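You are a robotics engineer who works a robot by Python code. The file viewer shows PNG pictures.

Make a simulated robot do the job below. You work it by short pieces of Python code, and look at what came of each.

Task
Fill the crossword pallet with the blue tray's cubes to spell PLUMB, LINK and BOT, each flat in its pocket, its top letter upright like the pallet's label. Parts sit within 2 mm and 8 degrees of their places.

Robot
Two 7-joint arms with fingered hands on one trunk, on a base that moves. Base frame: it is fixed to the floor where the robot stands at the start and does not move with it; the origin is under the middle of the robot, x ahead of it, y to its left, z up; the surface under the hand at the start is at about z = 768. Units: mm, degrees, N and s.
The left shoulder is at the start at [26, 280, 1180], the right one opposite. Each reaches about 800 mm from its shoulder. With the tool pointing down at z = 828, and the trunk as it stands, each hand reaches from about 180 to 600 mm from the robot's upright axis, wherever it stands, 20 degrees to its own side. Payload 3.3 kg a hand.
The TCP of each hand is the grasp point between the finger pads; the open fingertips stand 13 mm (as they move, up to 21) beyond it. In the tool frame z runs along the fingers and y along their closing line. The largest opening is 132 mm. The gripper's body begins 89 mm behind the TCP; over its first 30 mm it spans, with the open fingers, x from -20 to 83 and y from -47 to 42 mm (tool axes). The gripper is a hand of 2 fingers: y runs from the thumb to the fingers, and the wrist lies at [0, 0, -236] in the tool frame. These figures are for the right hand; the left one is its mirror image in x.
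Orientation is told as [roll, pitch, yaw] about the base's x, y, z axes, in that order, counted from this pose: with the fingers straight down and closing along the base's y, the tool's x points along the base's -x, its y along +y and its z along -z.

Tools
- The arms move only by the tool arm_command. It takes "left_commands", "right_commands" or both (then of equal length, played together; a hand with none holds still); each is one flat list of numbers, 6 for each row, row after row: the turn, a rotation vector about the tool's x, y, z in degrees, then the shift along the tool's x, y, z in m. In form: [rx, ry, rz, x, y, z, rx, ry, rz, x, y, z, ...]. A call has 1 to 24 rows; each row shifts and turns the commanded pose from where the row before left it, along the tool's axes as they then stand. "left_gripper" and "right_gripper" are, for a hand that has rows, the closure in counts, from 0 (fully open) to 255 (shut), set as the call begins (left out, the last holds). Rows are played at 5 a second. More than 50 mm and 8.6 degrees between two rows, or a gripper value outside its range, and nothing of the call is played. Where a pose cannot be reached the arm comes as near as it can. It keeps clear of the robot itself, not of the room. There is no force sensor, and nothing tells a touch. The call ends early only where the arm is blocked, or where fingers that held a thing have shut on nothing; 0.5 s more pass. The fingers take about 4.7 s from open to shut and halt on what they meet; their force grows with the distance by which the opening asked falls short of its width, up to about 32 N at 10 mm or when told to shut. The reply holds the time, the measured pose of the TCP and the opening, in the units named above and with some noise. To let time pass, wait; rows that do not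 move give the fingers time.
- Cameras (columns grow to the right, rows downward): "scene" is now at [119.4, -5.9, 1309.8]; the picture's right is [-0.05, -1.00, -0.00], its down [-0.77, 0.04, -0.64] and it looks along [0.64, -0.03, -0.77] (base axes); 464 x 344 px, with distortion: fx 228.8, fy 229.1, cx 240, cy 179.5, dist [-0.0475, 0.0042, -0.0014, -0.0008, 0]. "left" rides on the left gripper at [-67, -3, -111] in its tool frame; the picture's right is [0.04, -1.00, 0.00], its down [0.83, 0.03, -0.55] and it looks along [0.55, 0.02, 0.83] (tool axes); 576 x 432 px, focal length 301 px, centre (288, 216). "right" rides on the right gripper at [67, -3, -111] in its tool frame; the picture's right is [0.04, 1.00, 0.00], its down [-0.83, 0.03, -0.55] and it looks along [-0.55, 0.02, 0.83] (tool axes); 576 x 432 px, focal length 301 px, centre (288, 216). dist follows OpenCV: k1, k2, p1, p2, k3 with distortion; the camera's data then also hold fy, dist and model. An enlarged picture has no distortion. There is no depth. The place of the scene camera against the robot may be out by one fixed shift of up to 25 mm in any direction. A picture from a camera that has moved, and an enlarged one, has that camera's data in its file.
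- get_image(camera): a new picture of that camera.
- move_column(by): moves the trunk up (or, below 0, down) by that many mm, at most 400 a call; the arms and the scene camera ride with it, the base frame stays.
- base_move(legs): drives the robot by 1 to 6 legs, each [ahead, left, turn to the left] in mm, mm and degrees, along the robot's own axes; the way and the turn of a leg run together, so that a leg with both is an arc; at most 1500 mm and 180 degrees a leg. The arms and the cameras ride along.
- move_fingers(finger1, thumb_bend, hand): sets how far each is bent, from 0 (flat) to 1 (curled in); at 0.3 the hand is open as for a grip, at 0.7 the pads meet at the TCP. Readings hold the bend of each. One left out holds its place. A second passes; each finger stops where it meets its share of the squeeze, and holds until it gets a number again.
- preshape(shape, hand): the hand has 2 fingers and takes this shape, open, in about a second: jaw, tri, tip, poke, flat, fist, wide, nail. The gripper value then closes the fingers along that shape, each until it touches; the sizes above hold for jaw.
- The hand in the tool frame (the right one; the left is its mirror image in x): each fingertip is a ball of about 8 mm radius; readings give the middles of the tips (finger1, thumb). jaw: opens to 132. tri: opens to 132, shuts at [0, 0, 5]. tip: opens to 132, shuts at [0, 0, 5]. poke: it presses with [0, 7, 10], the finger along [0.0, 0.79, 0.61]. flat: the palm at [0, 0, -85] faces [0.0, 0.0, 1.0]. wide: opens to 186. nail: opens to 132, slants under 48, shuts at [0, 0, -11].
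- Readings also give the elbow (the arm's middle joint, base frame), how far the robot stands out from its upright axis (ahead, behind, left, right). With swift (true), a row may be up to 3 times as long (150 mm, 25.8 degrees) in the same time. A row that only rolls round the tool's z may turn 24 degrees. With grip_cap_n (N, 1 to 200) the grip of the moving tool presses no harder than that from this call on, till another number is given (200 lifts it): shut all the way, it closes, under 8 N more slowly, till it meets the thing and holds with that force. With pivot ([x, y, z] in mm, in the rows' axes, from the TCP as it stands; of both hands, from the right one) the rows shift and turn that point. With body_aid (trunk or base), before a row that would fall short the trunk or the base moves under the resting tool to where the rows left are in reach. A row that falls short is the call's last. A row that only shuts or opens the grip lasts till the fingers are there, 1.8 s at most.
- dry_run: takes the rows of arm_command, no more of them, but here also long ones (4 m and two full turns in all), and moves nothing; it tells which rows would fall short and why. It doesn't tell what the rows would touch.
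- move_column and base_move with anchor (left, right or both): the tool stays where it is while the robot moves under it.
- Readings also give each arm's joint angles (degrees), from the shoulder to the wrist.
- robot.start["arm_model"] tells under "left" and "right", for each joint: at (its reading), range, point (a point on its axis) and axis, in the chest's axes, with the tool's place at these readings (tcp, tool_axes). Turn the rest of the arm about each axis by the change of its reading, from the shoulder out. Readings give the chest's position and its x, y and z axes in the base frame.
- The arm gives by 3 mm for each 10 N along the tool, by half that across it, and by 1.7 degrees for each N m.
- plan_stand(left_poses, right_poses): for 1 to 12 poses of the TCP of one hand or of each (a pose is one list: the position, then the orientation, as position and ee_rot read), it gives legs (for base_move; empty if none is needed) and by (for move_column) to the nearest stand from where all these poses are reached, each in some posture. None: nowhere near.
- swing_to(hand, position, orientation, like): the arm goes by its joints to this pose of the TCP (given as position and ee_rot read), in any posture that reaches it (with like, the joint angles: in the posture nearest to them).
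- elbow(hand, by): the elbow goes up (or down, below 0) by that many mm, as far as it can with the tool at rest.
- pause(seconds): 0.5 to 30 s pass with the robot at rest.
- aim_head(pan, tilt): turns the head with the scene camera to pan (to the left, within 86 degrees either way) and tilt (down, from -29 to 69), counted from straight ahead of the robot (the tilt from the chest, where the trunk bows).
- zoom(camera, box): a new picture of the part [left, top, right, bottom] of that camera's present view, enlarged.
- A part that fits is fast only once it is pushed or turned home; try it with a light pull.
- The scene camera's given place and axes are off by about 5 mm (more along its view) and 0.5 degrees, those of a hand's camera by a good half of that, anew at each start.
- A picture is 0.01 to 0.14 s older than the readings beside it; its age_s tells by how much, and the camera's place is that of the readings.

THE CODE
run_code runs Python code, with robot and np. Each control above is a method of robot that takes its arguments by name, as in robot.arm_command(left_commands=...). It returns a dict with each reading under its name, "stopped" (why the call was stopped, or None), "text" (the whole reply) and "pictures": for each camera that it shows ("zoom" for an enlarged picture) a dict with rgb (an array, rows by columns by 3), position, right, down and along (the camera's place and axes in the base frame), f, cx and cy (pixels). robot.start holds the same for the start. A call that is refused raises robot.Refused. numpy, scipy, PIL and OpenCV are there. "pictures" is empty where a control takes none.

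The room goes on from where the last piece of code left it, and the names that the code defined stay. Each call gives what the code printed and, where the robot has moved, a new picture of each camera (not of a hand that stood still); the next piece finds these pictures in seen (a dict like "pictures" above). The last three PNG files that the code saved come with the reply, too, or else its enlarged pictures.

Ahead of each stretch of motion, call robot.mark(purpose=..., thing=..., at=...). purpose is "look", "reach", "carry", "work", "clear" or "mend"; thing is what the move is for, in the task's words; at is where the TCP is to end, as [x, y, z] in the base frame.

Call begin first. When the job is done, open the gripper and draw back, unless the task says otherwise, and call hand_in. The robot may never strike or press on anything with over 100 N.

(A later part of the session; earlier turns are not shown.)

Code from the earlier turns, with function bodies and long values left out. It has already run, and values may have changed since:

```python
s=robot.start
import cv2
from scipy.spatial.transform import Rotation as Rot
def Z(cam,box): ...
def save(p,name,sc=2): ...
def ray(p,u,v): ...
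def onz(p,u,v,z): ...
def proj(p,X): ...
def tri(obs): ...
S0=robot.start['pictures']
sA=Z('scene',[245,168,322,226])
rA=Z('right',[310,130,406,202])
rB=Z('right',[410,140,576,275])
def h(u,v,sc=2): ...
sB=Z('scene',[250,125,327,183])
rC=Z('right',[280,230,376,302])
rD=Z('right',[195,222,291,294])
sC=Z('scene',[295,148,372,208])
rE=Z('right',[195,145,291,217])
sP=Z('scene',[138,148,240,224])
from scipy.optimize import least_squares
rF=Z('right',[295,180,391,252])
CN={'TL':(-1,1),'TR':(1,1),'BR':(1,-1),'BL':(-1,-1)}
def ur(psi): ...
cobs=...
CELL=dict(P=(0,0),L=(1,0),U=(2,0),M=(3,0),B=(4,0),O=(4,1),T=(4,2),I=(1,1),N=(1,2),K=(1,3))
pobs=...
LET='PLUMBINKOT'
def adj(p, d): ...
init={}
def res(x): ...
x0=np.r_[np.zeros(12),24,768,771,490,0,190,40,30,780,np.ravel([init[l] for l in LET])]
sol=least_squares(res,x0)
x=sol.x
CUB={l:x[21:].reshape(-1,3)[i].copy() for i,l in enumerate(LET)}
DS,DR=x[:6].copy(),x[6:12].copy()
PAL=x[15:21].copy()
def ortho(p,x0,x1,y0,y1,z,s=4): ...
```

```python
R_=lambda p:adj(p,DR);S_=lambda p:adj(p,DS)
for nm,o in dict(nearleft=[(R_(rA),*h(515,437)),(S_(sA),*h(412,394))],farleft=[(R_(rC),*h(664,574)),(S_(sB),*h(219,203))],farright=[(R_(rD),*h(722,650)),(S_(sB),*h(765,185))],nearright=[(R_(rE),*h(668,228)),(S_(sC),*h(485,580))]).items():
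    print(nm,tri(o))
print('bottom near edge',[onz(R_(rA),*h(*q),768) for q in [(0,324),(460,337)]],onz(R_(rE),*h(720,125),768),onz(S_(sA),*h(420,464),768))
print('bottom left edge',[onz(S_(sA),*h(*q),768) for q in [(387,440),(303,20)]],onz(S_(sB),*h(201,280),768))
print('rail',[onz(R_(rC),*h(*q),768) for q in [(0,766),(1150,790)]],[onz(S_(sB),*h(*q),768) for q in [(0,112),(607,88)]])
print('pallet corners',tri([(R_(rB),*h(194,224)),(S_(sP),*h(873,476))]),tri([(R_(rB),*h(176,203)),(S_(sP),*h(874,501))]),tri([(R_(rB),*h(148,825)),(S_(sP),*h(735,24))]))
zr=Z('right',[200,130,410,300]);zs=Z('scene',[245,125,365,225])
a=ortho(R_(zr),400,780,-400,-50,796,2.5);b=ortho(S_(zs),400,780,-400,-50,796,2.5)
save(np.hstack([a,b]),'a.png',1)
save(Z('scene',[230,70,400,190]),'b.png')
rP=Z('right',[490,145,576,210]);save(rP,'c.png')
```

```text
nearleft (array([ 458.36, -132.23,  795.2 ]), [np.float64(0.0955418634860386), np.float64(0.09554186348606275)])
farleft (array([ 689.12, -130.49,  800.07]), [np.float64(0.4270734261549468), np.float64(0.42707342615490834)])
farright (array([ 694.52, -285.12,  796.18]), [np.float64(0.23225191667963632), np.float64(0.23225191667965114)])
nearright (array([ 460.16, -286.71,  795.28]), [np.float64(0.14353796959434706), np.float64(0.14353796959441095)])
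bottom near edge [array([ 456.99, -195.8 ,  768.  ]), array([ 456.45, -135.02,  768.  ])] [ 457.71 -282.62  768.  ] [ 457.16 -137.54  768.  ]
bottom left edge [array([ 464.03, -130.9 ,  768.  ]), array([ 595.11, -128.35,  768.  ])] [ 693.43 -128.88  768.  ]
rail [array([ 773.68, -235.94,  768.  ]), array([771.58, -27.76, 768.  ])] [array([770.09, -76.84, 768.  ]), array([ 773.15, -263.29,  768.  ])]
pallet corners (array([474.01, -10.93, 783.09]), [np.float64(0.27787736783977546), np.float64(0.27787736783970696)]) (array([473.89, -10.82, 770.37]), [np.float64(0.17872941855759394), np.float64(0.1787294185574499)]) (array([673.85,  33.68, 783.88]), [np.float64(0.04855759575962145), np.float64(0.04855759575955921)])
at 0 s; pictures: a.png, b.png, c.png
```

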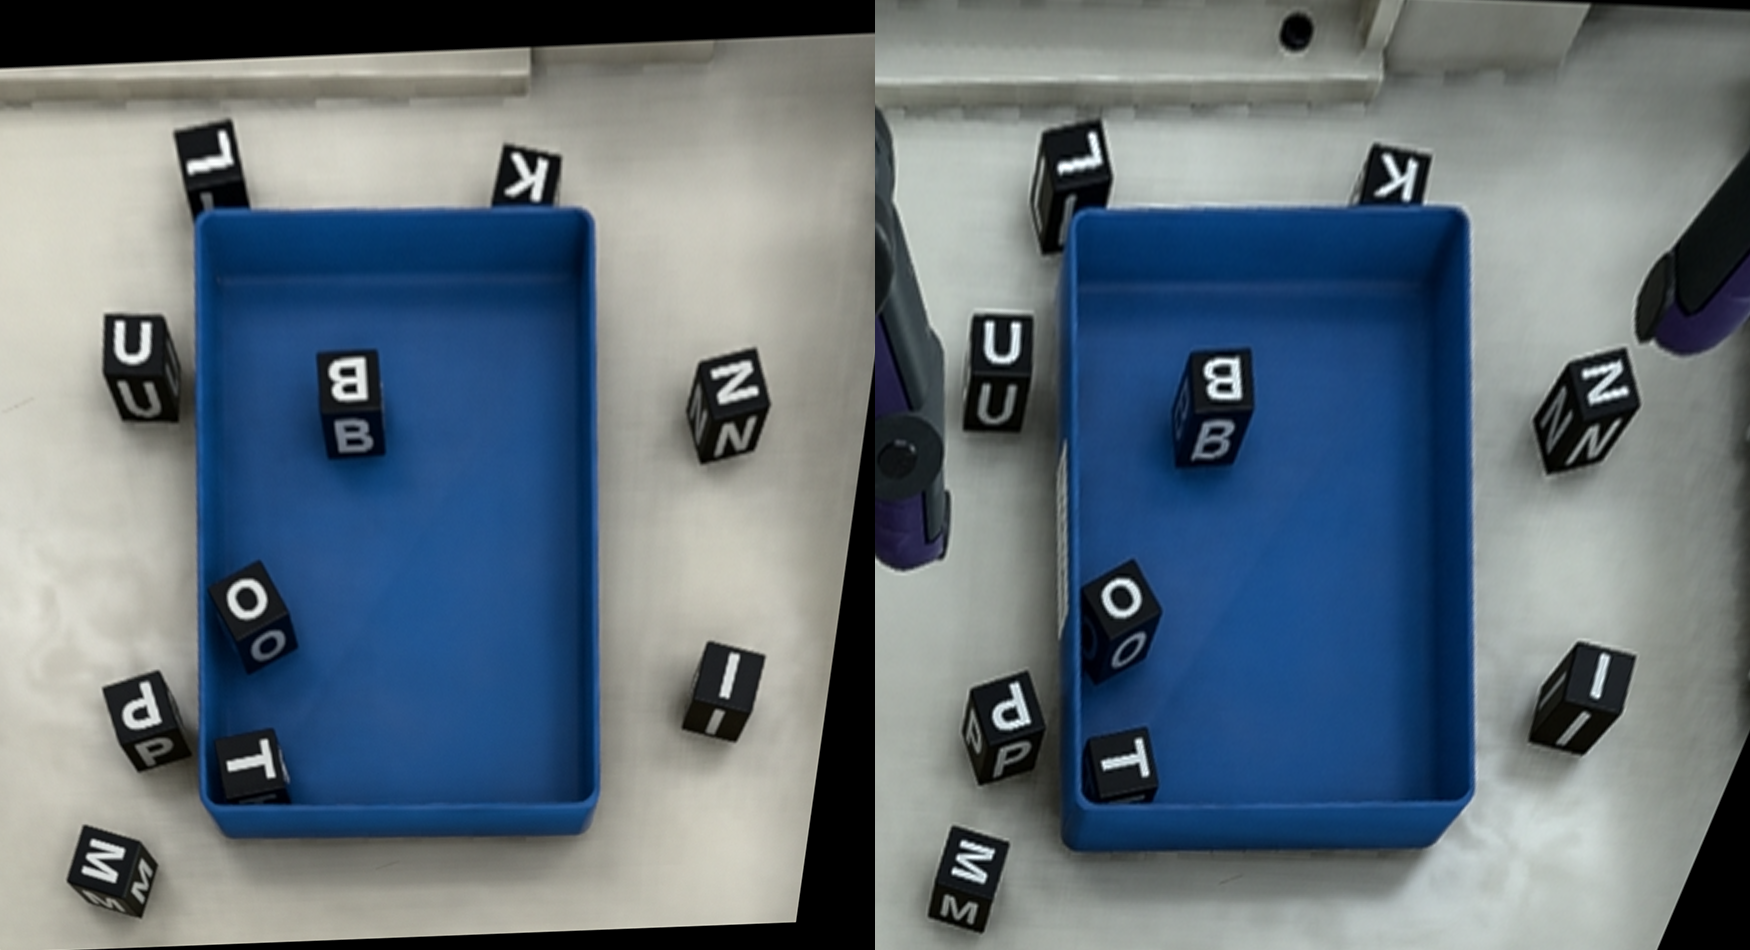

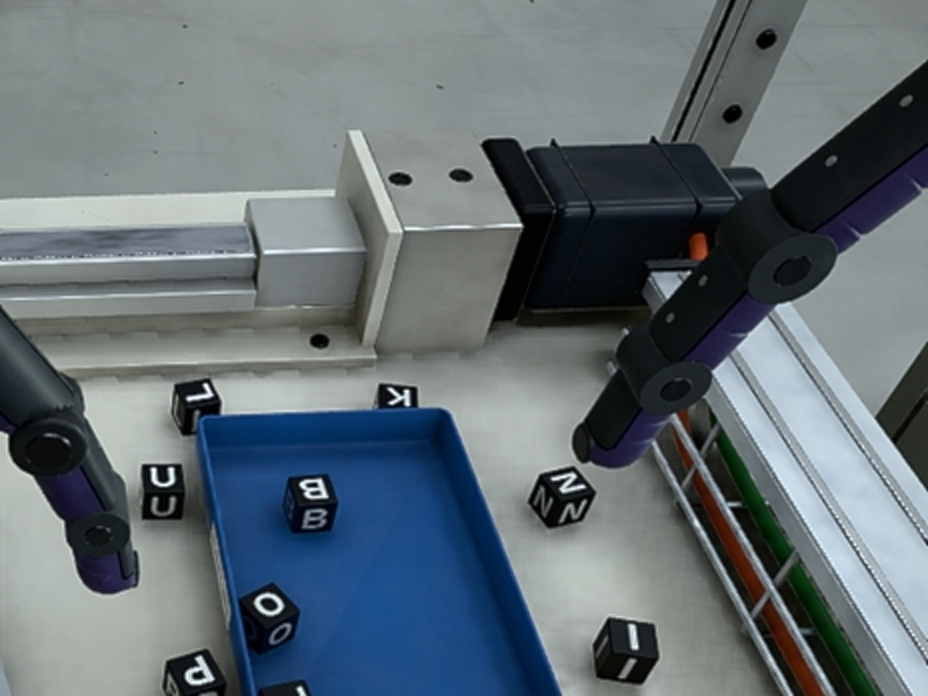

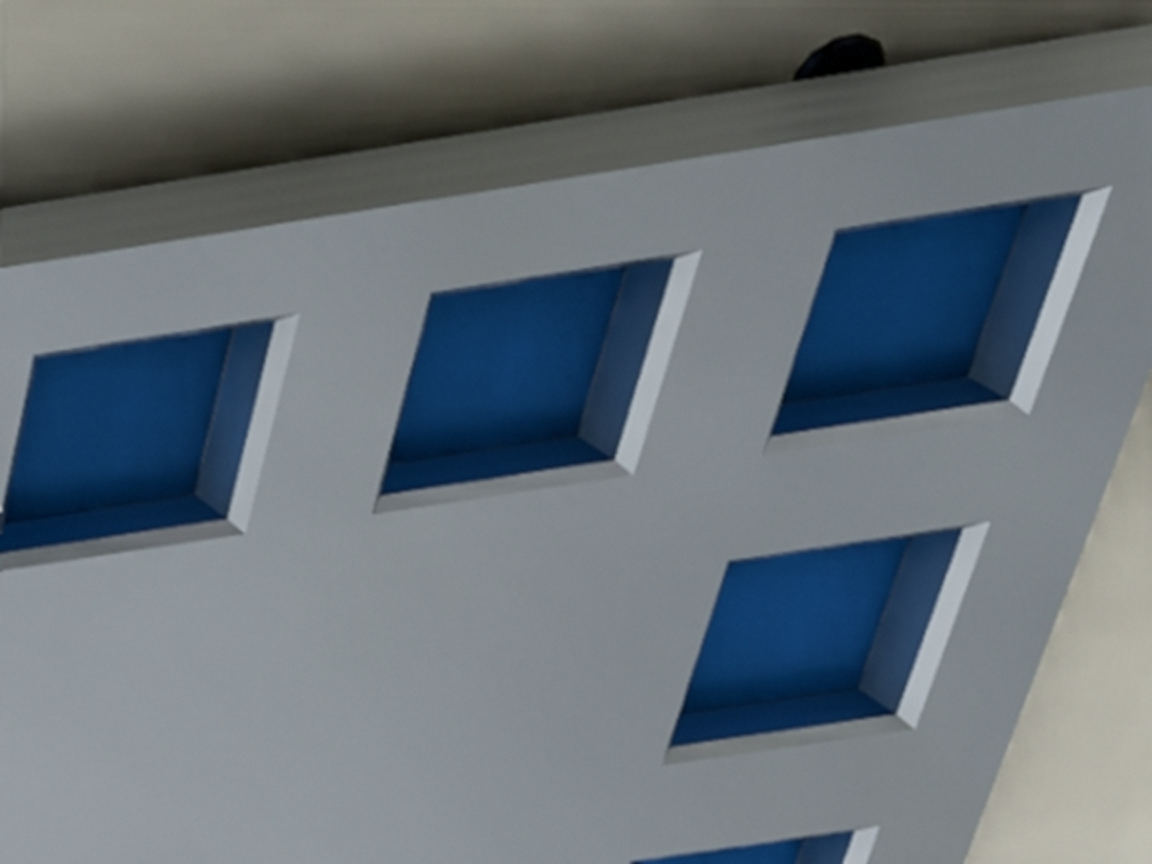

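```python
def pocket(l,PAL_=None):
    P_=PAL if PAL_ is None else PAL_
    u,r=ur(P_[2]);c,w=CELL[l];return np.array([P_[0],P_[1],P_[5]])+P_[3]*(c*r-w*u)
for l in LET:print(l,pocket(l))
PY=dict(P=107,L=11.4,U=88.6,M=163.6,B=93.2,I=-13.9,N=104,K=-12.3,O=30,T=101.2)
QY=dict(P=102.6,L=102.6,U=-77.4,M=102.6,B=102.6,I=12.6,N=12.6,K=12.6,O=12.6,T=12.6)
poses=[[CUB[l][0],CUB[l][1],790,0,0,PY[l]] for l in 'LUMINK']+[[*pocket(l)[:2],797,0,0,QY[l]] for l in 'PUBKT']
r=robot.plan_stand(right_poses=[[float(a) for a in p] for p in poses]);print(r['text'])
lA=Z('left',[0,130,288,346]);lB=Z('left',[200,160,500,385]);sD=Z('scene',[0,220,165,344])
save(lA,'a.png');save(lB,'b.png');save(sD,'c.png')
```

```text
P [494.2   21.04 783.73]
L [484.56  64.06 783.73]
U [474.91 107.07 783.73]
M [465.27 150.08 783.73]
B [455.62 193.09 783.73]
I [527.57  73.7  783.73]
N [570.58  83.34 783.73]
K [613.59  92.99 783.73]
O [498.63 202.74 783.73]
T [541.65 212.38 783.73]
legs: [[0.0, 0.0, 60.0]]
by: 0.0
at 0 s; pictures: scene, a.png, b.png, c.png
```

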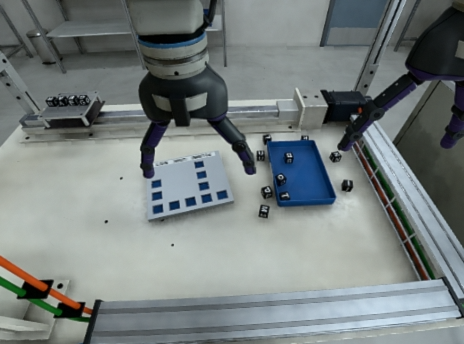

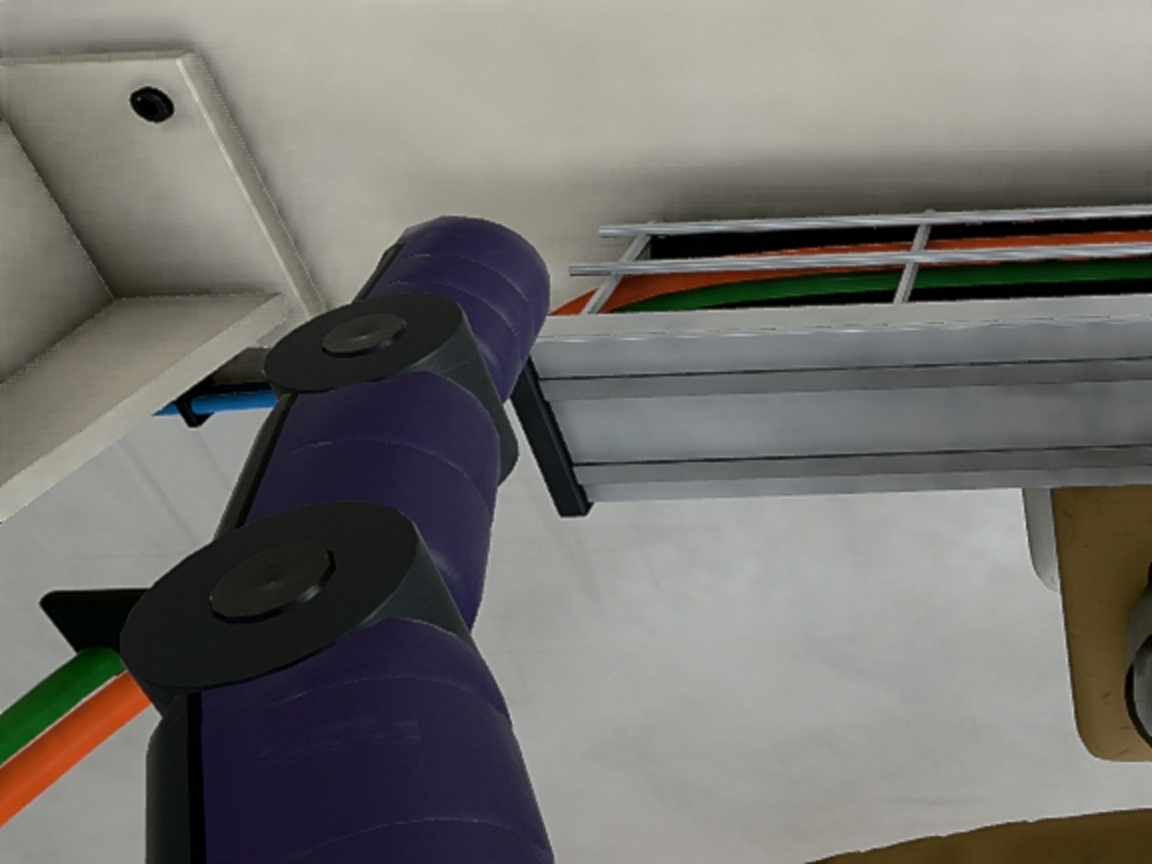

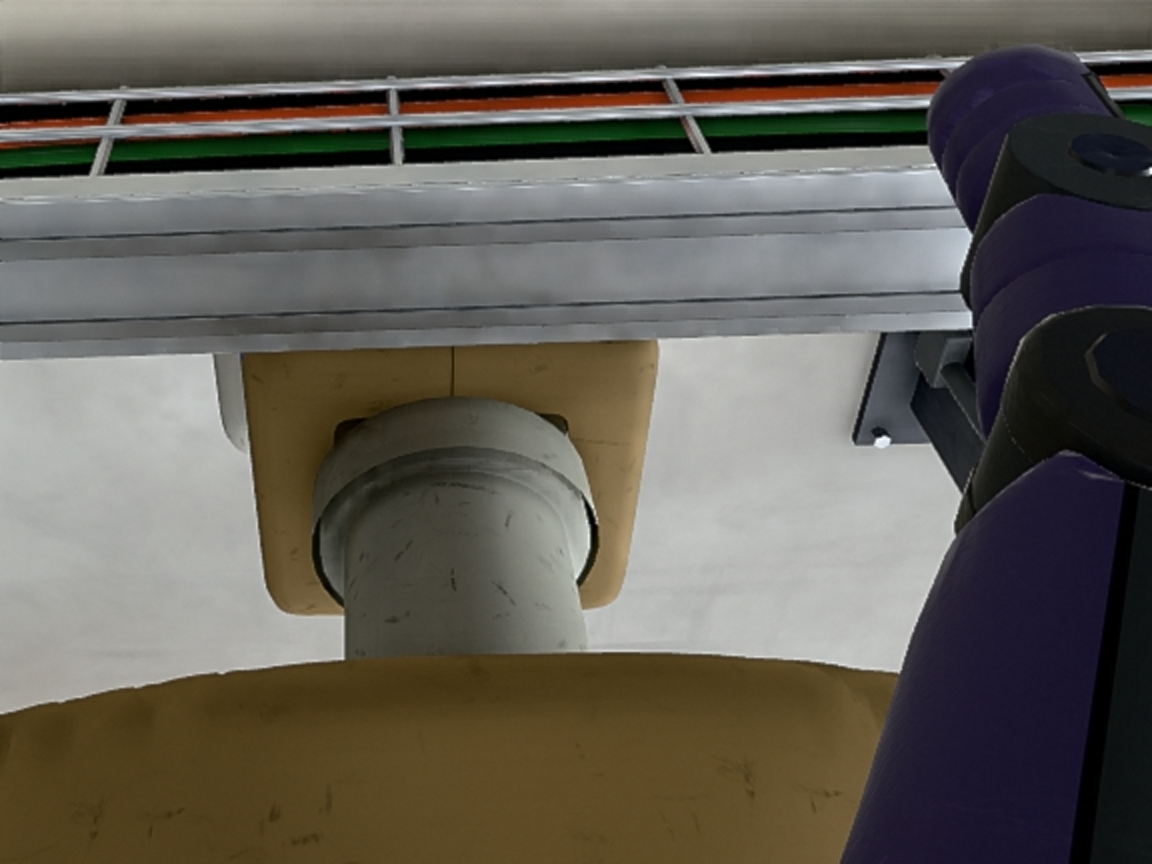

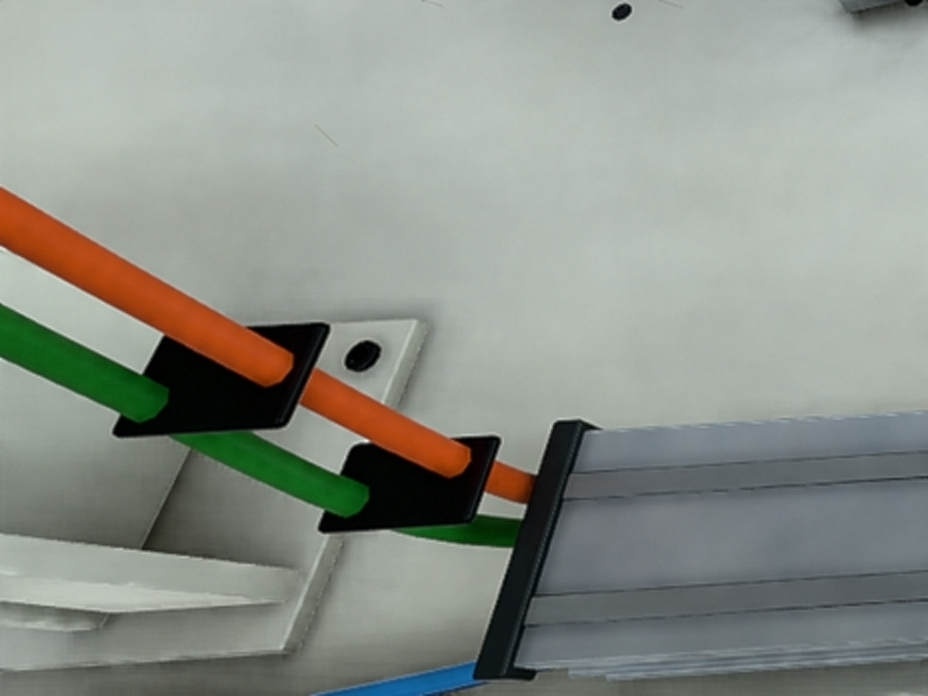

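```python
for nm,a,b in [('near edge',(592,503),(515,668)),('far edge',(532,342),(586,432)),('plate',(185,55),(420,320)),('post',(113,297),(143,547)),('clip',(42,597),(160,338))]:
    print(nm,tri([(lA,*h(*a)),(S_(sD),*h(*b))]))
print('motor mount',tri([(R_(S0['right']),228,352),(S_(S0['scene']),328,107)]))
print('foot',onz(lB,*h(855,443),0),onz(lB,*h(882,333),0))
for z in (150,250,350): print('base',z,[onz(lB,*h(*q),z) for q in [(243,355),(658,342),(275,612),(620,602)]])
for z in (800,850,900,950,1000): print('torso',z,onz(lB,*h(500,655),z))
AM=robot.start['arm_model']
def fk(side,q):
    m=AM[side];Rm=np.eye(3);t=np.zeros(3);pts=[];axs=[]
    for i in range(7):
        p=np.array(m['point'][i]);a=np.array(m['axis'][i]);a=a/np.linalg.norm(a)
        pts.append(Rm@p+t);axs.append(Rm@a)
        th=np.radians(q[i]-m['at'][i]);K=np.array([[0,-a[2],a[1]],[a[2],0,-a[0]],[-a[1],a[0],0]])
        Ri=np.eye(3)+np.sin(th)*K+(1-np.cos(th))*K@K
        t=Rm@(p-Ri@p)+t;Rm=Rm@Ri
    return Rm@np.array(m['tcp'])+t,Rm@np.array(m['tool_axes']).T,np.array(pts),np.array(axs)
for q in ([0,0,0,0,0,0,0],[0,0,0,90,0,0,0],[90,0,0,2,0,90,0],[90,0,0,2,0,-90,0]):
    t,Rm,pts,axs=fk('right',q);print(q,t,Rm[:,2]);print(pts)
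```

```text
near edge (array([150.94, 234.64, 856.23]), [np.float64(2.20762977520132), np.float64(2.207629775201156)])
far edge (array([215.81, 234.58, 856.26]), [np.float64(1.4012175389420778), np.float64(1.4012175389418575)])
plate (array([281.25, 368.87, 770.96]), [np.float64(1.8774045273425852), np.float64(1.8774045273427769)])
post (array([198.66, 424.11, 789.25]), [np.float64(1.8482329829590756), np.float64(1.8482329829591702)])
clip (array([221.36, 298.02, 966.65]), [np.float64(1.6822069818013474), np.float64(1.6822069818011576)])
motor mount (array([ 745.2 , -319.59,  906.81]), [np.float64(13.865121229885899), np.float64(13.865121229886064)])
foot [-768.82 -630.51    0.  ] [-571.66 -624.88    0.  ]
base 150 [array([-449.47,  183.76,  150.  ]), array([-448.45, -288.9 ,  150.  ]), array([-908.02,  179.73,  150.  ]), array([-904.47, -288.53,  150.  ])]
base 250 [array([-364.58,  169.22,  250.  ]), array([-363.65, -256.87,  250.  ]), array([-777.94,  165.59,  250.  ]), array([-774.74, -256.53,  250.  ])]
base 350 [array([-279.69,  154.68,  350.  ]), array([-278.86, -224.84,  350.  ]), array([-647.87,  151.44,  350.  ]), array([-645.02, -224.53,  350.  ])]
torso 800 [-100.62  -23.74  800.  ]
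torso 850 [-30.36 -15.52 850.  ]
torso 900 [ 39.89  -7.31 900.  ]
torso 950 [110.15   0.9  950.  ]
torso 1000 [ 180.4     9.11 1000.  ]
[0, 0, 0, 0, 0, 0, 0] [  18.61 -279.76 -795.09] [ 0. -0. -1.]
[[  15.8  -212.9     1.1 ]
 [  15.82 -279.      1.14]
 [  16.11 -279.12  -86.25]
 [  45.2  -279.24 -289.92]
 [  17.56 -279.45 -487.96]
 [  17.8  -279.59 -558.74]
 [  18.02 -279.61 -613.77]]
[0, 0, 0, 90, 0, 0, 0] [ 550.37 -279.27 -316.52] [1. 0. 0.]
[[  15.8  -212.9     1.1 ]
 [  15.82 -279.      1.14]
 [  16.11 -279.12  -86.25]
 [  45.2  -279.24 -289.92]
 [ 243.25 -279.27 -317.56]
 [ 314.02 -279.34 -317.33]
 [ 369.06 -279.3  -317.1 ]]
[90, 0, 0, 2, 0, 90, 0] [ 567.44 -278.73  248.73] [-0.04  0.    1.  ]
[[  15.8  -212.9     1.1 ]
 [  15.83 -279.      1.19]
 [ 103.21 -279.03    1.47]
 [ 306.89 -278.92   30.57]
 [ 505.77 -278.95    9.86]
 [ 576.5  -279.02   12.56]
 [ 574.35 -278.93   67.55]]
[90, 0, 0, 2, 0, -90, 0] [ 585.56 -279.21 -223.61] [ 0.04 -0.   -1.  ]
[[  15.8  -212.9     1.1 ]
 [  15.83 -279.      1.19]
 [ 103.21 -279.03    1.47]
 [ 306.89 -278.92   30.57]
 [ 505.77 -278.95    9.86]
 [ 576.5  -279.02   12.56]
 [ 578.65 -279.04  -42.43]]
at 0 s; pictures: none, as the robot has not moved
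```

```python
R0=np.diag([-1.,1,-1])
def RT(rpy): return Rot.from_euler('xyz',rpy,degrees=True).as_matrix()@R0
CH0=np.array(s['chest axes']).T;CP0=np.array(s['chest position'])
def chest(x,y,hd,dz=0):
    Rz=Rot.from_euler('z',hd,degrees=True).as_matrix()
    return Rz@(CP0-[-1.7,-2,0])+[x,y,dz],Rz@CH0
def ik(side,ch,pos,rpy,q0,j5=-83.7):
    cp,cr=ch;tp=cr.T@(np.array(pos)-cp);tR=cr.T@RT(rpy);q=np.array(q0,float);q[4]=j5;fr=[0,1,2,3,5,6]
    for it in range(150):
        t,Rm,pts,axs=fk(side,q)
        e=np.r_[tp-t,200*Rot.from_matrix(tR@Rm.T).as_rotvec()]
        if np.linalg.norm(e)<.3:break
        J=np.array([np.r_[np.cross(axs[i],t-pts[i]),200*axs[i]] for i in fr]).T
        dq=np.degrees(np.linalg.solve(J.T@J+50*np.eye(6),J.T@e));dq*=min(1,8/np.abs(dq).max());q[fr]+=dq
    return q,np.linalg.norm(e),cp+cr@pts[3]
for st in [(0,0,50),(0,-40,52),(0,-70,55)]:
    ch=chest(*st);print(st,'shoulder',ch[0]+ch[1]@[15.8,-279,1],'left hand',ch[0]+ch[1]@AM['left']['tcp'])
    for nm,p in [(l+' cube',[*CUB[l][:2],790]) for l in 'MTULKNI']+[('M up',[*CUB['M'][:2],860])]+[(l+' pocket',[*pocket(l)[:2],797]) for l in 'PUBKT']:
        q,e,el=ik('right',ch,p,[0,0,60],AM['right']['at']);print('  ',nm,q.round(0),round(e,1),el.round(0),'yaw range',round(60+q[6]-172),round(60+q[6]+172))
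for p in [(344,38,1054),(280,40,1054),(250,60,1054),(250,0,1054),(220,100,1054),(220,150,1080)]:
    q,e,el=ik('left',chest(0,0,0),p,[0,0,0],AM['left']['at']);print(p,q.round(0),round(e,1),el.round(0),np.hypot(*el[:2]))
```

```text
(0, 0, 50) shoulder [ 231.18 -157.14 1180.1 ] left hand [ 188.28  289.28 1057.04]
   M cube [ 46.  77. -64. 135. -84. -20.  45.] 0.2 [ 491. -279. 1123.] yaw range -67 277
   T cube [-30.  78.  17. 128. -84. -17.  22.] 0.0 [ 449. -344. 1123.] yaw range -90 254
   U cube [ 58.  69. -61.  71. -84. -10. -12.] 0.0 [ 506. -240. 1122.] yaw range -124 220
   L cube [ 60.  56. -25.  21. -84. -41. -57.] 8.0 [ 514. -182. 1112.] yaw range -169 175
   K cube [ 42.  67.  -5.  21. -84. -41. -72.] 8.1 [ 498. -255. 1111.] yaw range -184 160
   N cube [ 319.   74. -317.   59.  -84.  -10.  -52.] 0.2 [ 434. -360. 1122.] yaw range -164 180
   I cube [ 290.   54. -293.  102.  -84.  -12.  -33.] 0.0 [ 333. -425. 1123.] yaw range -145 199
   M up [ 107.   80. -112.  144.  -84.   -4.   54.] 0.0 [ 497. -278. 1191.] yaw range -58 286
   P pocket [ 74.  58. -85. 109. -84. -12.  40.] 0.0 [ 519. -174. 1130.] yaw range -72 272
   U pocket [ 79.  41. -89.  95. -84. -10.  44.] 0.2 [ 511.  -87. 1129.] yaw range -68 276
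   B pocket [ 81.  23. -89.  73. -84.  -8.  40.] 0.0 [ 475.   -3. 1129.] yaw range -72 272
   K pocket [ 79.  38. -82.  51. -84.  -8.   2.] 0.0 [ 507.  -73. 1129.] yaw range -110 234
   T pocket [ 80.  10. -75.  20. -84. -16.  -2.] 0.2 [ 435.   47. 1130.] yaw range -114 230
(0, -40, 52) shoulder [ 236.52 -188.97 1180.1 ] left hand [ 178.07  255.68 1057.04]
   M cube [ 60.  72. -77. 133. -84. -19.  51.] 0.0 [ 511. -272. 1123.] yaw range -61 283
   T cube [ -2.  80. -12. 128. -84. -17.  30.] 0.3 [ 477. -346. 1123.] yaw range -82 262
   U cube [ 62.  67. -65.  71. -84. -10.  -7.] 0.0 [ 517. -250. 1122.] yaw range -119 225
   L cube [ 62.  54. -28.  21. -84. -40. -53.] 6.2 [ 521. -194. 1113.] yaw range -165 179
   K cube [ 50.  66. -17.  18. -84. -37. -68.] 0.6 [ 512. -263. 1117.] yaw range -180 164
   N cube [ 314.   73. -313.   69.  -84.  -10.  -42.] 0.0 [ 439. -392. 1122.] yaw range -154 190
   I cube [ 290.   54. -295.  108.  -84.  -13.  -24.] 0.0 [ 349. -453. 1123.] yaw range -136 208
   M up [ 101.   74. -106.  142.  -84.   -4.   60.] 0.0 [ 517. -271. 1191.] yaw range -52 292
   P pocket [ 76.  54. -86. 104. -84. -11.  42.] 0.0 [ 524. -174. 1130.] yaw range -70 274
   U pocket [ 80.  36. -89.  88. -84.  -9.  43.] 0.3 [ 506.  -88. 1129.] yaw range -69 275
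   B pocket [ 81.  17. -88.  61. -84.  -8.  35.] 0.0 [ 457.   -4. 1129.] yaw range -77 267
   K pocket [ 79.  32. -80.  39. -84.  -9.  -2.] 0.0 [ 497.  -66. 1129.] yaw range -114 230
   T pocket [ 75.  11. -48.  22. -84. -42.  -7.] 14.3 [ 440.   11. 1116.] yaw range -119 225
(0, -70, 55) shoulder [ 244.   -206.39 1180.1 ] left hand [ 162.36  234.59 1057.04]
   M cube [ 62.  70. -80. 132. -84. -19.  56.] 0.0 [ 525. -266. 1123.] yaw range -56 288
   T cube [  6.  80. -20. 129. -84. -18.  36.] 0.2 [ 495. -345. 1123.] yaw range -76 268
   U cube [ 60.  68. -64.  72. -84. -10.  -4.] 0.0 [ 526. -258. 1122.] yaw range -116 228
   L cube [ 63.  54. -30.  19. -84. -38. -51.] 2.7 [ 529. -198. 1115.] yaw range -163 181
   K cube [ 227.  107. -220.   35.  -84.  -12.  -49.] 0.0 [ 518. -291. 1123.] yaw range -161 183
   N cube [ 307.   70. -307.   75.  -84.  -10.  -37.] 0.3 [ 445. -411. 1122.] yaw range -149 195
   I cube [ 289.   52. -295.  113.  -84.  -14.  -19.] 0.0 [ 361. -468. 1123.] yaw range -131 213
   M up [ 100.   72. -105.  142.  -84.   -4.   65.] 0.0 [ 531. -264. 1190.] yaw range -47 297
   P pocket [ 76.  53. -86. 102. -84. -11.  44.] 0.0 [ 530. -173. 1129.] yaw range -68 276
   U pocket [ 80.  36. -88.  84. -84.  -9.  43.] 0.0 [ 506.  -88. 1129.] yaw range -69 275
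   B pocket [ 81.  16. -87.  54. -84.  -8.  33.] 0.1 [ 449.   -4. 1129.] yaw range -79 265
   K pocket [ 79.  31. -79.  34. -84. -10.  -3.] 0.3 [ 495.  -64. 1129.] yaw range -115 229
   T pocket [ 73.  13. -40.  24. -84. -48.  -7.] 21.3 [ 443.   -2. 1115.] yaw range -119 225
(344, 38, 1054) [128.  -4. -97.  85. -84.  37. -91.] 0.0 [ 263.  234. 1348.] 352.08093139629335
(280, 40, 1054) [127.  -1. -87. 103. -84.  35. -73.] 0.2 [ 264.  251. 1350.] 364.33840462288674
(250, 60, 1054) [126.   3. -81. 114. -84.  35. -64.] 0.0 [ 267.  271. 1349.] 379.99998531176726
(250, 0, 1054) [128.  -9. -83. 100. -84.  35. -67.] 0.0 [ 256.  211. 1350.] 331.6268949743215
(220, 100, 1054) [125.  10. -74. 128. -84.  38. -55.] 0.0 [ 268.  307. 1346.] 407.55151977751797
(220, 150, 1080) [130.  21. -74. 133. -84.  46. -60.] 0.0 [ 244.  364. 1360.] 437.9931967702303
at 0 s; pictures: none, as the robot has not moved
```

```python
def rows_from(p0,Rm0,poses):
    out=[];p=np.array(p0,float);Rm=Rm0
    for q,Rq in poses:
        out+=list(np.degrees(Rot.from_matrix(Rm.T@Rq).as_rotvec()))+list(Rm.T@(np.array(q)-p)/1000)
        p=np.array(q,float);Rm=Rq
    return [float(a) for a in out]
def test_stand(st,seq,verbose=True):
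    bx,by,hd,dz=st;Rz=Rot.from_euler('z',-hd,degrees=True).as_matrix()
    ps=[(Rz@(np.array(p[:3],float)-[bx,by,dz])+[-1.7,-2,0],Rz@RT([0,0,p[3]])) for p in seq]
    rr=rows_from(s['right_position'],RT(s['right_ee_rot']),ps)
    ll=rows_from(s['left_position'],RT(s['left_ee_rot']),[([250,20,1054],RT([0,0,0]))]*len(ps))
    return robot.dry_run(right_commands=rr,left_commands=ll)
def seq_for(ls):
    q=[]
    for l in ls:
        c=CUB[l];p=pocket(l)
        q+=[(c[0],c[1],850,PY[l]),(c[0],c[1],790,PY[l]),(c[0],c[1],850,PY[l]),(p[0],p[1],850,QY[l]),(p[0],p[1],795,QY[l]),(p[0],p[1],850,QY[l])]
    return q
for st in [(40,0,45,0),(50,10,40,0),(40,0,48,-30)]:
    for ls in ('PLU','MBO','INK','T'):
        try:
            r=test_stand(st,seq_for(ls));print(st,ls,r['text'])
        except Exception as e: print(st,ls,e)
    ch=chest(*st);print(st,'shoulder',ch[0]+ch[1]@[15.8,-279,1])
    for nm,p in [(l+' cube',[*CUB[l][:2],790]) for l in 'MTLKNI']+[('M up',[*CUB['M'][:2],850]),('I up',[*CUB['I'][:2],850])]+[(l+' pocket',[*pocket(l)[:2],797]) for l in 'UT']:
        q,e,el=ik('right',ch,p,[0,0,60],[20,60,-30,100,-84,-12,0]);print('  ',nm,q.round(0),round(e,1),el.round(0),'yaw range',round(60+q[6]-172),round(60+q[6]+172))
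```

```text
another posture of the arm reaches the last pose; with body_aid the robot looks for a place from which the rows are in reach)
left fingertips at the last pose, as now bent (base frame): [[249.0, 95.0, 1051.0], [249.0, -54.0, 1051.0]]
right fingertips at the last pose, as now bent (base frame): [[506.0, -118.0, 846.0], [426.0, -243.0, 846.0]]
(40, 0, 45, 0) INK right hand would fall short: row 1, 2, 3, 4, 7, 8, 9, 10 (row 1: joint 1, 3, 4 at its end (1 is at the shoulder); short by 281.0 mm and 33.0 degrees; another posture of the arm reaches the last pose; with body_aid the robot looks for a place from which the rows are in reach)
left fingertips at the last pose, as now bent (base frame): [[249.0, 95.0, 1051.0], [249.0, -54.0, 1051.0]]
right fingertips at the last pose, as now bent (base frame): [[509.0, -277.0, 846.0], [430.0, -402.0, 846.0]]
(40, 0, 45, 0) T right hand would fall short: row 1 (row 1: joint 3, 4 at its end (1 is at the shoulder); short by 110.0 mm and 18.0 degrees; another posture of the arm reaches the last pose; with body_aid the robot looks for a place from which the rows are in reach)
left fingertips at the last pose, as now bent (base frame): [[249.0, 95.0, 1051.0], [249.0, -54.0, 1051.0]]
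right fingertips at the last pose, as now bent (base frame): [[543.0, -142.0, 846.0], [463.0, -267.0, 846.0]]
(40, 0, 45, 0) shoulder [ 256.61 -176.69 1180.1 ]
   M cube [ 68.  66. -88. 138. -84. -21.  56.] 0.0 [ 530. -263. 1123.] yaw range -56 288
   T cube [ 21.  80. -37. 134. -84. -19.  33.] 0.2 [ 488. -346. 1123.] yaw range -79 265
   L cube [ 70.  55. -67.  39. -84. -11. -34.] 0.0 [ 542. -209. 1123.] yaw range -146 198
   K cube [ 53.  71. -50.  44. -84. -11. -47.] 0.0 [ 519. -293. 1122.] yaw range -159 185
   N cube [-42.  75.  41.  75. -84. -10. -41.] 0.0 [ 440. -397. 1122.] yaw range -153 191
   I cube [-70.  56.  63. 112. -84. -14. -25.] 0.1 [ 347. -449. 1123.] yaw range -137 207
   M up [  95.   67. -103.  148.  -84.   -8.   65.] 0.0 [ 537. -260. 1182.] yaw range -47 297
   I up [-90.  58.  84. 119. -84.  -3. -19.] 0.0 [ 348. -454. 1180.] yaw range -131 213
   U pocket [ 81.  31. -92.  96. -84. -10.  49.] 0.2 [ 529.  -83. 1129.] yaw range -63 281
   T pocket [ 81.   2. -78.  21. -84. -15.   3.] 0.2 [ 447.   39. 1130.] yaw range -109 235
(50, 10, 40, 0) PLU right hand would fall short: row 16, 17, 18 (row 16: joint 5, 7 at its end (1 is at the shoulder); short by 24.0 mm and 15.0 degrees; another posture of the arm reaches the last pose; with body_aid the robot looks for a place from which the rows are in reach)
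left fingertips at the last pose, as now bent (base frame): [[249.0, 95.0, 1051.0], [249.0, -54.0, 1051.0]]
right fingertips at the last pose, as now bent (base frame): [[452.0, -233.0, 846.0], [321.0, -164.0, 846.0]]
(50, 10, 40, 0) MBO right hand would fall short: row 3 (row 3: joint 3, 4 at its end (1 is at the shoulder); short by 7.0 mm and 0.0 degrees; another posture of the arm reaches the last pose; with body_aid the robot looks for a place from which the rows are in reach)
left fingertips at the last pose, as now bent (base frame): [[249.0, 95.0, 1051.0], [249.0, -54.0, 1051.0]]
right fingertips at the last pose, as now bent (base frame): [[500.0, -75.0, 846.0], [432.0, -206.0, 846.0]]
(50, 10, 40, 0) INK right hand would fall short: row 1, 2, 3, 4, 7, 8, 10 (row 1: joint 3, 4, 5 at its end (1 is at the shoulder); short by 231.0 mm and 27.0 degrees; another posture of the arm reaches the last pose; with body_aid the robot looks for a place from which the rows are in reach)
left fingertips at the last pose, as now bent (base frame): [[249.0, 95.0, 1051.0], [249.0, -54.0, 1051.0]]
right fingertips at the last pose, as now bent (base frame): [[517.0, -233.0, 846.0], [449.0, -364.0, 846.0]]
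(50, 10, 40, 0) T every row is in reach
left fingertips at the last pose, as now bent (base frame): [[249.0, 95.0, 1051.0], [249.0, -54.0, 1051.0]]
right fingertips at the last pose, as now bent (base frame): [[539.0, -95.0, 846.0], [471.0, -227.0, 846.0]]
(50, 10, 40, 0) shoulder [ 250.38 -184.89 1180.1 ]
   M cube [ 72.  60. -92. 136. -84. -20.  55.] 0.0 [ 526. -265. 1123.] yaw range -57 287
   T cube [ 48.  76. -65. 132. -84. -19.  33.] 0.1 [ 488. -346. 1123.] yaw range -79 265
   L cube [ 74.  47. -68.  31. -84. -14. -39.] 0.0 [ 537. -197. 1123.] yaw range -151 193
   K cube [ 64.  64. -59.  39. -84. -11. -49.] 0.1 [ 518. -289. 1123.] yaw range -161 183
   N cube [-18.  78.  17.  74. -84. -10. -40.] 0.1 [ 441. -399. 1122.] yaw range -152 192
   I cube [-65.  63.  58. 111. -84. -14. -24.] 0.0 [ 350. -454. 1123.] yaw range -136 208
   M up [  94.   61. -101.  145.  -84.   -7.   64.] 0.0 [ 532. -263. 1182.] yaw range -48 296
   I up [-90.  65.  85. 119. -84.  -3. -17.] 0.0 [ 352. -459. 1180.] yaw range -129 215
   U pocket [ 81.  25. -92.  92. -84. -10.  47.] 0.0 [ 521.  -85. 1129.] yaw range -65 279
   T pocket [ 77.  -2. -56.  19. -84. -37.  -6.] 6.3 [ 446.   25. 1121.] yaw range -118 226
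(40, 0, 48, -30) PLU right hand would fall short: row 16, 17, 18 (row 16: joint 5, 7 at its end (1 is at the shoulder); short by 34.0 mm and 22.0 degrees; another posture of the arm reaches the last pose; with body_aid the robot looks for a place from which the rows are in reach)
left fingertips at the last pose, as now bent (base frame): [[249.0, 95.0, 1051.0], [249.0, -54.0, 1051.0]]
right fingertips at the last pose, as now bent (base frame): [[429.0, -294.0, 876.0], [309.0, -208.0, 876.0]]
(40, 0, 48, -30) MBO right hand would fall short: row 1, 2, 3, 4, 7, 8, 9, 10, 11, 12, 13, 16, 17, 18 (row 1: joint 3, 4 at its end (1 is at the shoulder); short by 118.0 mm and 47.0 degrees; another posture of the arm reaches the last pose; with body_aid the robot looks for a place from which the rows are in reach)
left fingertips at the last pose, as now bent (base frame): [[249.0, 95.0, 1051.0], [249.0, -54.0, 1051.0]]
right fingertips at the last pose, as now bent (base frame): [[499.0, -145.0, 876.0], [413.0, -265.0, 876.0]]
(40, 0, 48, -30) INK right hand would fall short: row 1, 2, 3, 4, 7, 8, 9, 10 (row 1: joint 1, 4 at its end (1 is at the shoulder); short by 302.0 mm and 37.0 degrees; another posture of the arm reaches the last pose; with body_aid the robot looks for a place from which the rows are in reach)
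left fingertips at the last pose, as now bent (base frame): [[249.0, 95.0, 1051.0], [249.0, -54.0, 1051.0]]
right fingertips at the last pose, as now bent (base frame): [[494.0, -303.0, 876.0], [408.0, -424.0, 876.0]]
(40, 0, 48, -30) T right hand would fall short: row 1, 2, 3, 4 (row 1: joint 3, 4 at its end (1 is at the shoulder); short by 147.0 mm and 23.0 degrees; another posture of the arm reaches the last pose; with body_aid the robot looks for a place from which the rows are in reach)
left fingertips at the last pose, as now bent (base frame): [[249.0, 95.0, 1051.0], [249.0, -54.0, 1051.0]]
right fingertips at the last pose, as now bent (base frame): [[534.0, -170.0, 876.0], [449.0, -291.0, 876.0]]
(40, 0, 48, -30) shoulder [ 265.56 -165.11 1150.1 ]
   M cube [ 80.  71. -96. 147. -84. -16.  63.] 0.0 [ 542. -256. 1123.] yaw range -49 295
   T cube [-19.  86.   6. 141. -84. -14.  37.] 0.2 [ 495. -345. 1123.] yaw range -75 269
   L cube [ 78.  66. -81.  54. -84.  -2. -24.] 0.0 [ 550. -228. 1120.] yaw range -136 208
   K cube [ 54.  81. -56.  55. -84.  -2. -40.] 0.1 [ 520. -307. 1120.] yaw range -152 192
   N cube [-71.  72.  68.  81. -84.  -4. -38.] 0.0 [ 440. -398. 1121.] yaw range -150 194
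   I cube [-81.  52.  75. 116. -84.  -8. -24.] 0.0 [ 344. -446. 1122.] yaw range -136 208
   M up [ 110.   72. -110.  154.  -84.    0.   70.] 0.0 [ 541. -259. 1179.] yaw range -42 302
   I up [-97.  51.  93. 121. -84.   3. -19.] 0.3 [ 341. -446. 1177.] yaw range -131 213
   U pocket [ 87.  36. -95. 104. -84.  -5.  56.] 0.0 [ 544.  -78. 1128.] yaw range -56 288
   T pocket [ 87.  14. -93.  49. -84.  -0.  23.] 0.0 [ 491.   20. 1126.] yaw range -89 255
at 0 s; pictures: scene
```

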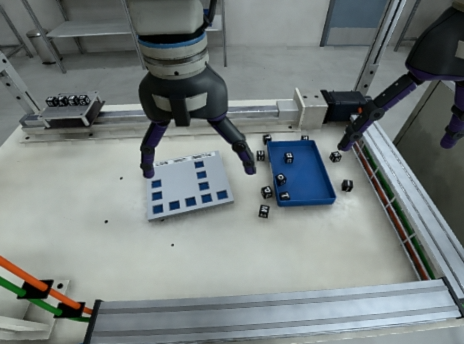

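```python
PY['U']=-91.4;QY['U']=102.6
def seq_for(ls):
    q=[(494,21,900,60)]
    for l in ls:
        c=CUB[l];p=pocket(l)
        if abs(PY[l]-q[-1][3])>150:q+=[((c[0]+q[-1][0])/2,(c[1]+q[-1][1])/2,840,(PY[l]+q[-1][3])/2)]
        q+=[(c[0],c[1],840,PY[l]),(c[0],c[1],788,PY[l]),(c[0],c[1],840,PY[l])]
        if abs(PY[l]-QY[l])>150:q+=[((c[0]+p[0])/2,(c[1]+p[1])/2,840,(PY[l]+QY[l])/2)]
        q+=[(p[0],p[1],840,QY[l]),(p[0],p[1],793,QY[l]),(p[0],p[1],840,QY[l])]
    return q
for st in [(0,0,45,0),(10,-10,45,0),(25,5,39,0),(35,15,35,0)]:
    for ls in ('PL','U','MBO','IN','KT'):
        try:
            r=test_stand(st,seq_for(ls));print(st,ls,r['text'].split('\n')[0][:170])
        except Exception as e: print(st,ls,e)
print({k:v for k,v in r.items() if k!='pictures'})
```

```text
(0, 0, 45, 0) PL every row is in reach
(0, 0, 45, 0) U every row is in reach
(0, 0, 45, 0) MBO every row is in reach
(0, 0, 45, 0) IN right hand would fall short: row 2, 3, 4, 5 (row 2: joint 3, 5 at its end (1 is at the shoulder); short by 186.0 mm and 37.0 degrees; another posture of the arm reaches t
(0, 0, 45, 0) KT every row is in reach
(10, -10, 45, 0) PL every row is in reach
(10, -10, 45, 0) U every row is in reach
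(10, -10, 45, 0) MBO every row is in reach
(10, -10, 45, 0) IN right hand would fall short: row 2, 3, 4, 5 (row 2: joint 3, 5 at its end (1 is at the shoulder); short by 178.0 mm and 36.0 degrees; another posture of the arm reaches t
(10, -10, 45, 0) KT every row is in reach
(25, 5, 39, 0) PL every row is in reach
(25, 5, 39, 0) U every row is in reach
(25, 5, 39, 0) MBO every row is in reach
(25, 5, 39, 0) IN right hand would fall short: row 2, 3, 4, 5 (row 2: joint 3, 5 at its end (1 is at the shoulder); short by 135.0 mm and 27.0 degrees; another posture of the arm reaches t
(25, 5, 39, 0) KT right hand would fall short: row 12 (row 12: joint 3 at its end (1 is at the shoulder); short by 9.0 mm and 0.0 degrees; another posture of the arm reaches the last pose;
(35, 15, 35, 0) PL every row is in reach
(35, 15, 35, 0) U every row is in reach
(35, 15, 35, 0) MBO every row is in reach
(35, 15, 35, 0) IN right hand would fall short: row 2, 3, 4, 5 (row 2: joint 3, 5 at its end (1 is at the shoulder); short by 104.0 mm and 20.0 degrees; another posture of the arm reaches t
(35, 15, 35, 0) KT right hand would fall short: row 12, 13 (row 12: joint 3 at its end (1 is at the shoulder); short by 39.0 mm and 0.0 degrees; another posture of the arm reaches the last 
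{'stopped': None, 'text': 'right hand would fall short: row 12, 13 (row 12: joint 3 at its end (1 is at the shoulder); short by 39.0 mm and 0.0 degrees; another posture of the arm reaches the last pose; with body_aid the robot looks for a place from which the rows are in reach)\nleft fingertips at the last pose, as now bent (base frame): [[249.0, 95.0, 1051.0], [249.0, -54.0, 1051.0]]\nright fingertips at the last pose, as now bent (base frame): [[555.0, -60.0, 836.0], [498.0, -197.0, 836.0]]', 'right hand would fall short': 'row 12, 13 (row 12: joint 3 at its end (1 is at the shoulder); short by 39.0 mm and 0.0 degrees; another posture of the arm reaches the last pose; with body_aid the robot looks for a place from which the rows are in reach)', 'left fingertips at the last pose, as now bent (base frame)': [[249.0, 95.0, 1051.0], [249.0, -54.0, 1051.0]], 'right fingertips at the last pose, as now bent (base frame)': [[555.0, -60.0, 836.0], [498.0, -197.0, 836.0]]}
at 0 s; pictures: scene
```

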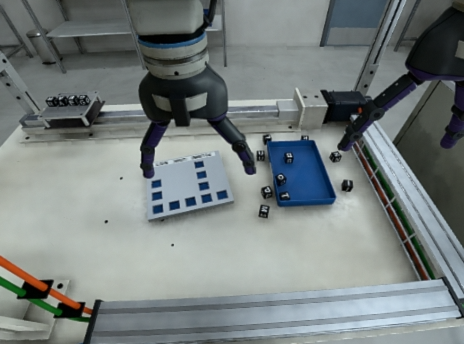

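```python
LOG=[]
def ease(n):
    t=np.arange(1,n+1)/n;return t*t*(3-2*t)
robot.mark(purpose='reach',thing='stand for the cubes and the pallet',at=[403,72,1105])
p0=np.array(s['left_position']);n=6
ll=rows_from(p0,RT([0,0,0]),[(p0+(np.array([250,20,1054])-p0)*e,RT([0,0,0])) for e in ease(n)])
r=robot.arm_command(left_commands=ll,right_commands=[0.]*(6*n),right_gripper=175);print(r['text'])
```

```text
time_s: 2.5
left_position: [249.5, 19.8, 1056.0]
left_ee_rot: [0.2, 0.1, 0.0]
left_grip_width: 132.1
left_shape: jaw
left_bend: [0.3, 0.3]
left_fingertips: [[-0.7, 73.5, 5.2], [-0.1, -75.1, 5.4]]
left_joint angles: [136.7, -2.8, -92.3, 108.2, -68.3, 40.7, -61.7]
left_elbow: [231.7, 239.2, 1387.5]
right_position: [335.6, -231.6, 1104.9]
right_ee_rot: [0.1, 0.1, 0.0]
right_grip_width: 40.9
right_shape: jaw
right_bend: [0.57, 0.58]
right_fingertips: [[0.4, 28.7, 5.6], [0.5, -29.2, 4.8]]
right_joint angles: [144.6, 28.7, -110.0, 108.6, -83.7, 45.4, 74.1]
right_elbow: [192.7, -399.9, 1389.4]
left joints allow a turn about the tool's z of: [120.0, -230.0]
right joints allow a turn about the tool's z of: [90.0, -250.0]
trunk travel left (down, up): [-462.0, 299.0]
robot x, y, heading: [-1.7, -2.0, 0.0]
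stands out: [382.0, 280.0, 334.0, 464.0]
chest position: [9.2, -1.0, 1181.0]
chest axes: [[0.9995, 0.0, -0.0325], [0.0, 1.0, 0.001], [0.0325, -0.001, 0.9995]]
head pan, tilt: [-2.8, 49.8]
at 2 s; pictures: scene, right, left
```

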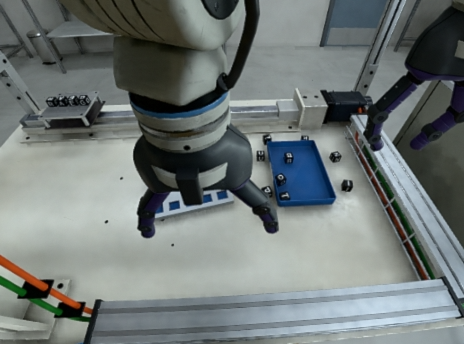

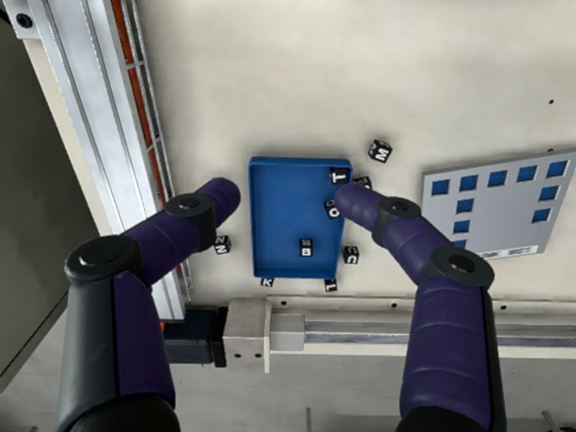

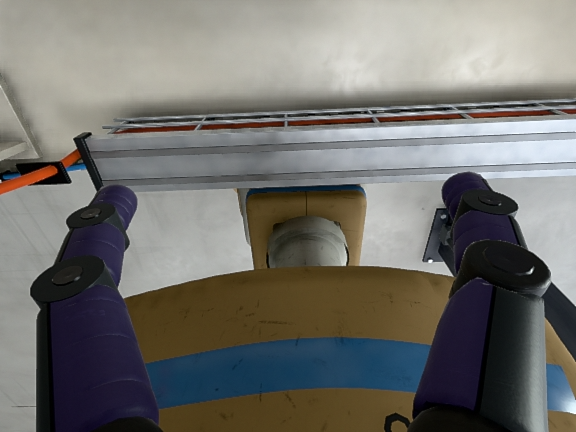

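```python
r1=r;seen1=dict(seen)
fA=Z('right',[150,110,440,300]);fS=Z('scene',[350,60,464,160]);rP1=Z('right',[410,140,576,275])
save(fA,'a.png');save(fS,'b.png')
r=robot.base_move(legs=[[0,0,45]]);print(r['text'])
if not r['stopped']:
    robot.mark(purpose='look',thing='cubes and crossword pallet',at=r['right_position'])
    r=robot.aim_head(pan=-50,tilt=48);print(r['stopped'],r['right_position'],r['right_ee_rot'])
```

```text
time_s: 10.0
left_position: [175.9, 177.8, 1055.4]
left_ee_rot: [0.5, 0.0, 40.6]
left_grip_width: 132.1
left_shape: jaw
left_bend: [0.3, 0.3]
left_fingertips: [[-0.7, 73.5, 5.2], [-0.1, -75.1, 5.4]]
left_joint angles: [136.9, -3.2, -92.4, 107.9, -68.5, 40.8, -62.1]
left_elbow: [22.4, 327.1, 1385.0]
right_position: [406.7, 42.9, 1104.8]
right_ee_rot: [0.1, 0.2, 40.8]
right_grip_width: 40.9
right_shape: jaw
right_bend: [0.57, 0.58]
right_fingertips: [[0.4, 28.7, 5.6], [0.5, -29.2, 4.8]]
right_joint angles: [144.6, 28.7, -110.0, 108.5, -83.7, 45.4, 74.1]
right_elbow: [406.1, -173.6, 1387.5]
trunk travel left (down, up): [-462.0, 299.0]
robot x, y, heading: [-1.6, -2.1, 40.8]
stands out: [383.0, 294.0, 334.0, 464.0]
chest position: [8.1, 5.1, 1179.7]
chest axes: [[0.7566, 0.653, -0.0326], [-0.6533, 0.7571, 0.0011], [0.0254, 0.0205, 0.9995]]
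head pan, tilt: [-2.8, 49.8]
stopped in leg 1: the robot was blocked (the scanner: something stands in an arm's way); the commanded pose is now the measured one
at 10 s; pictures: scene, right, left, a.png, b.png
```

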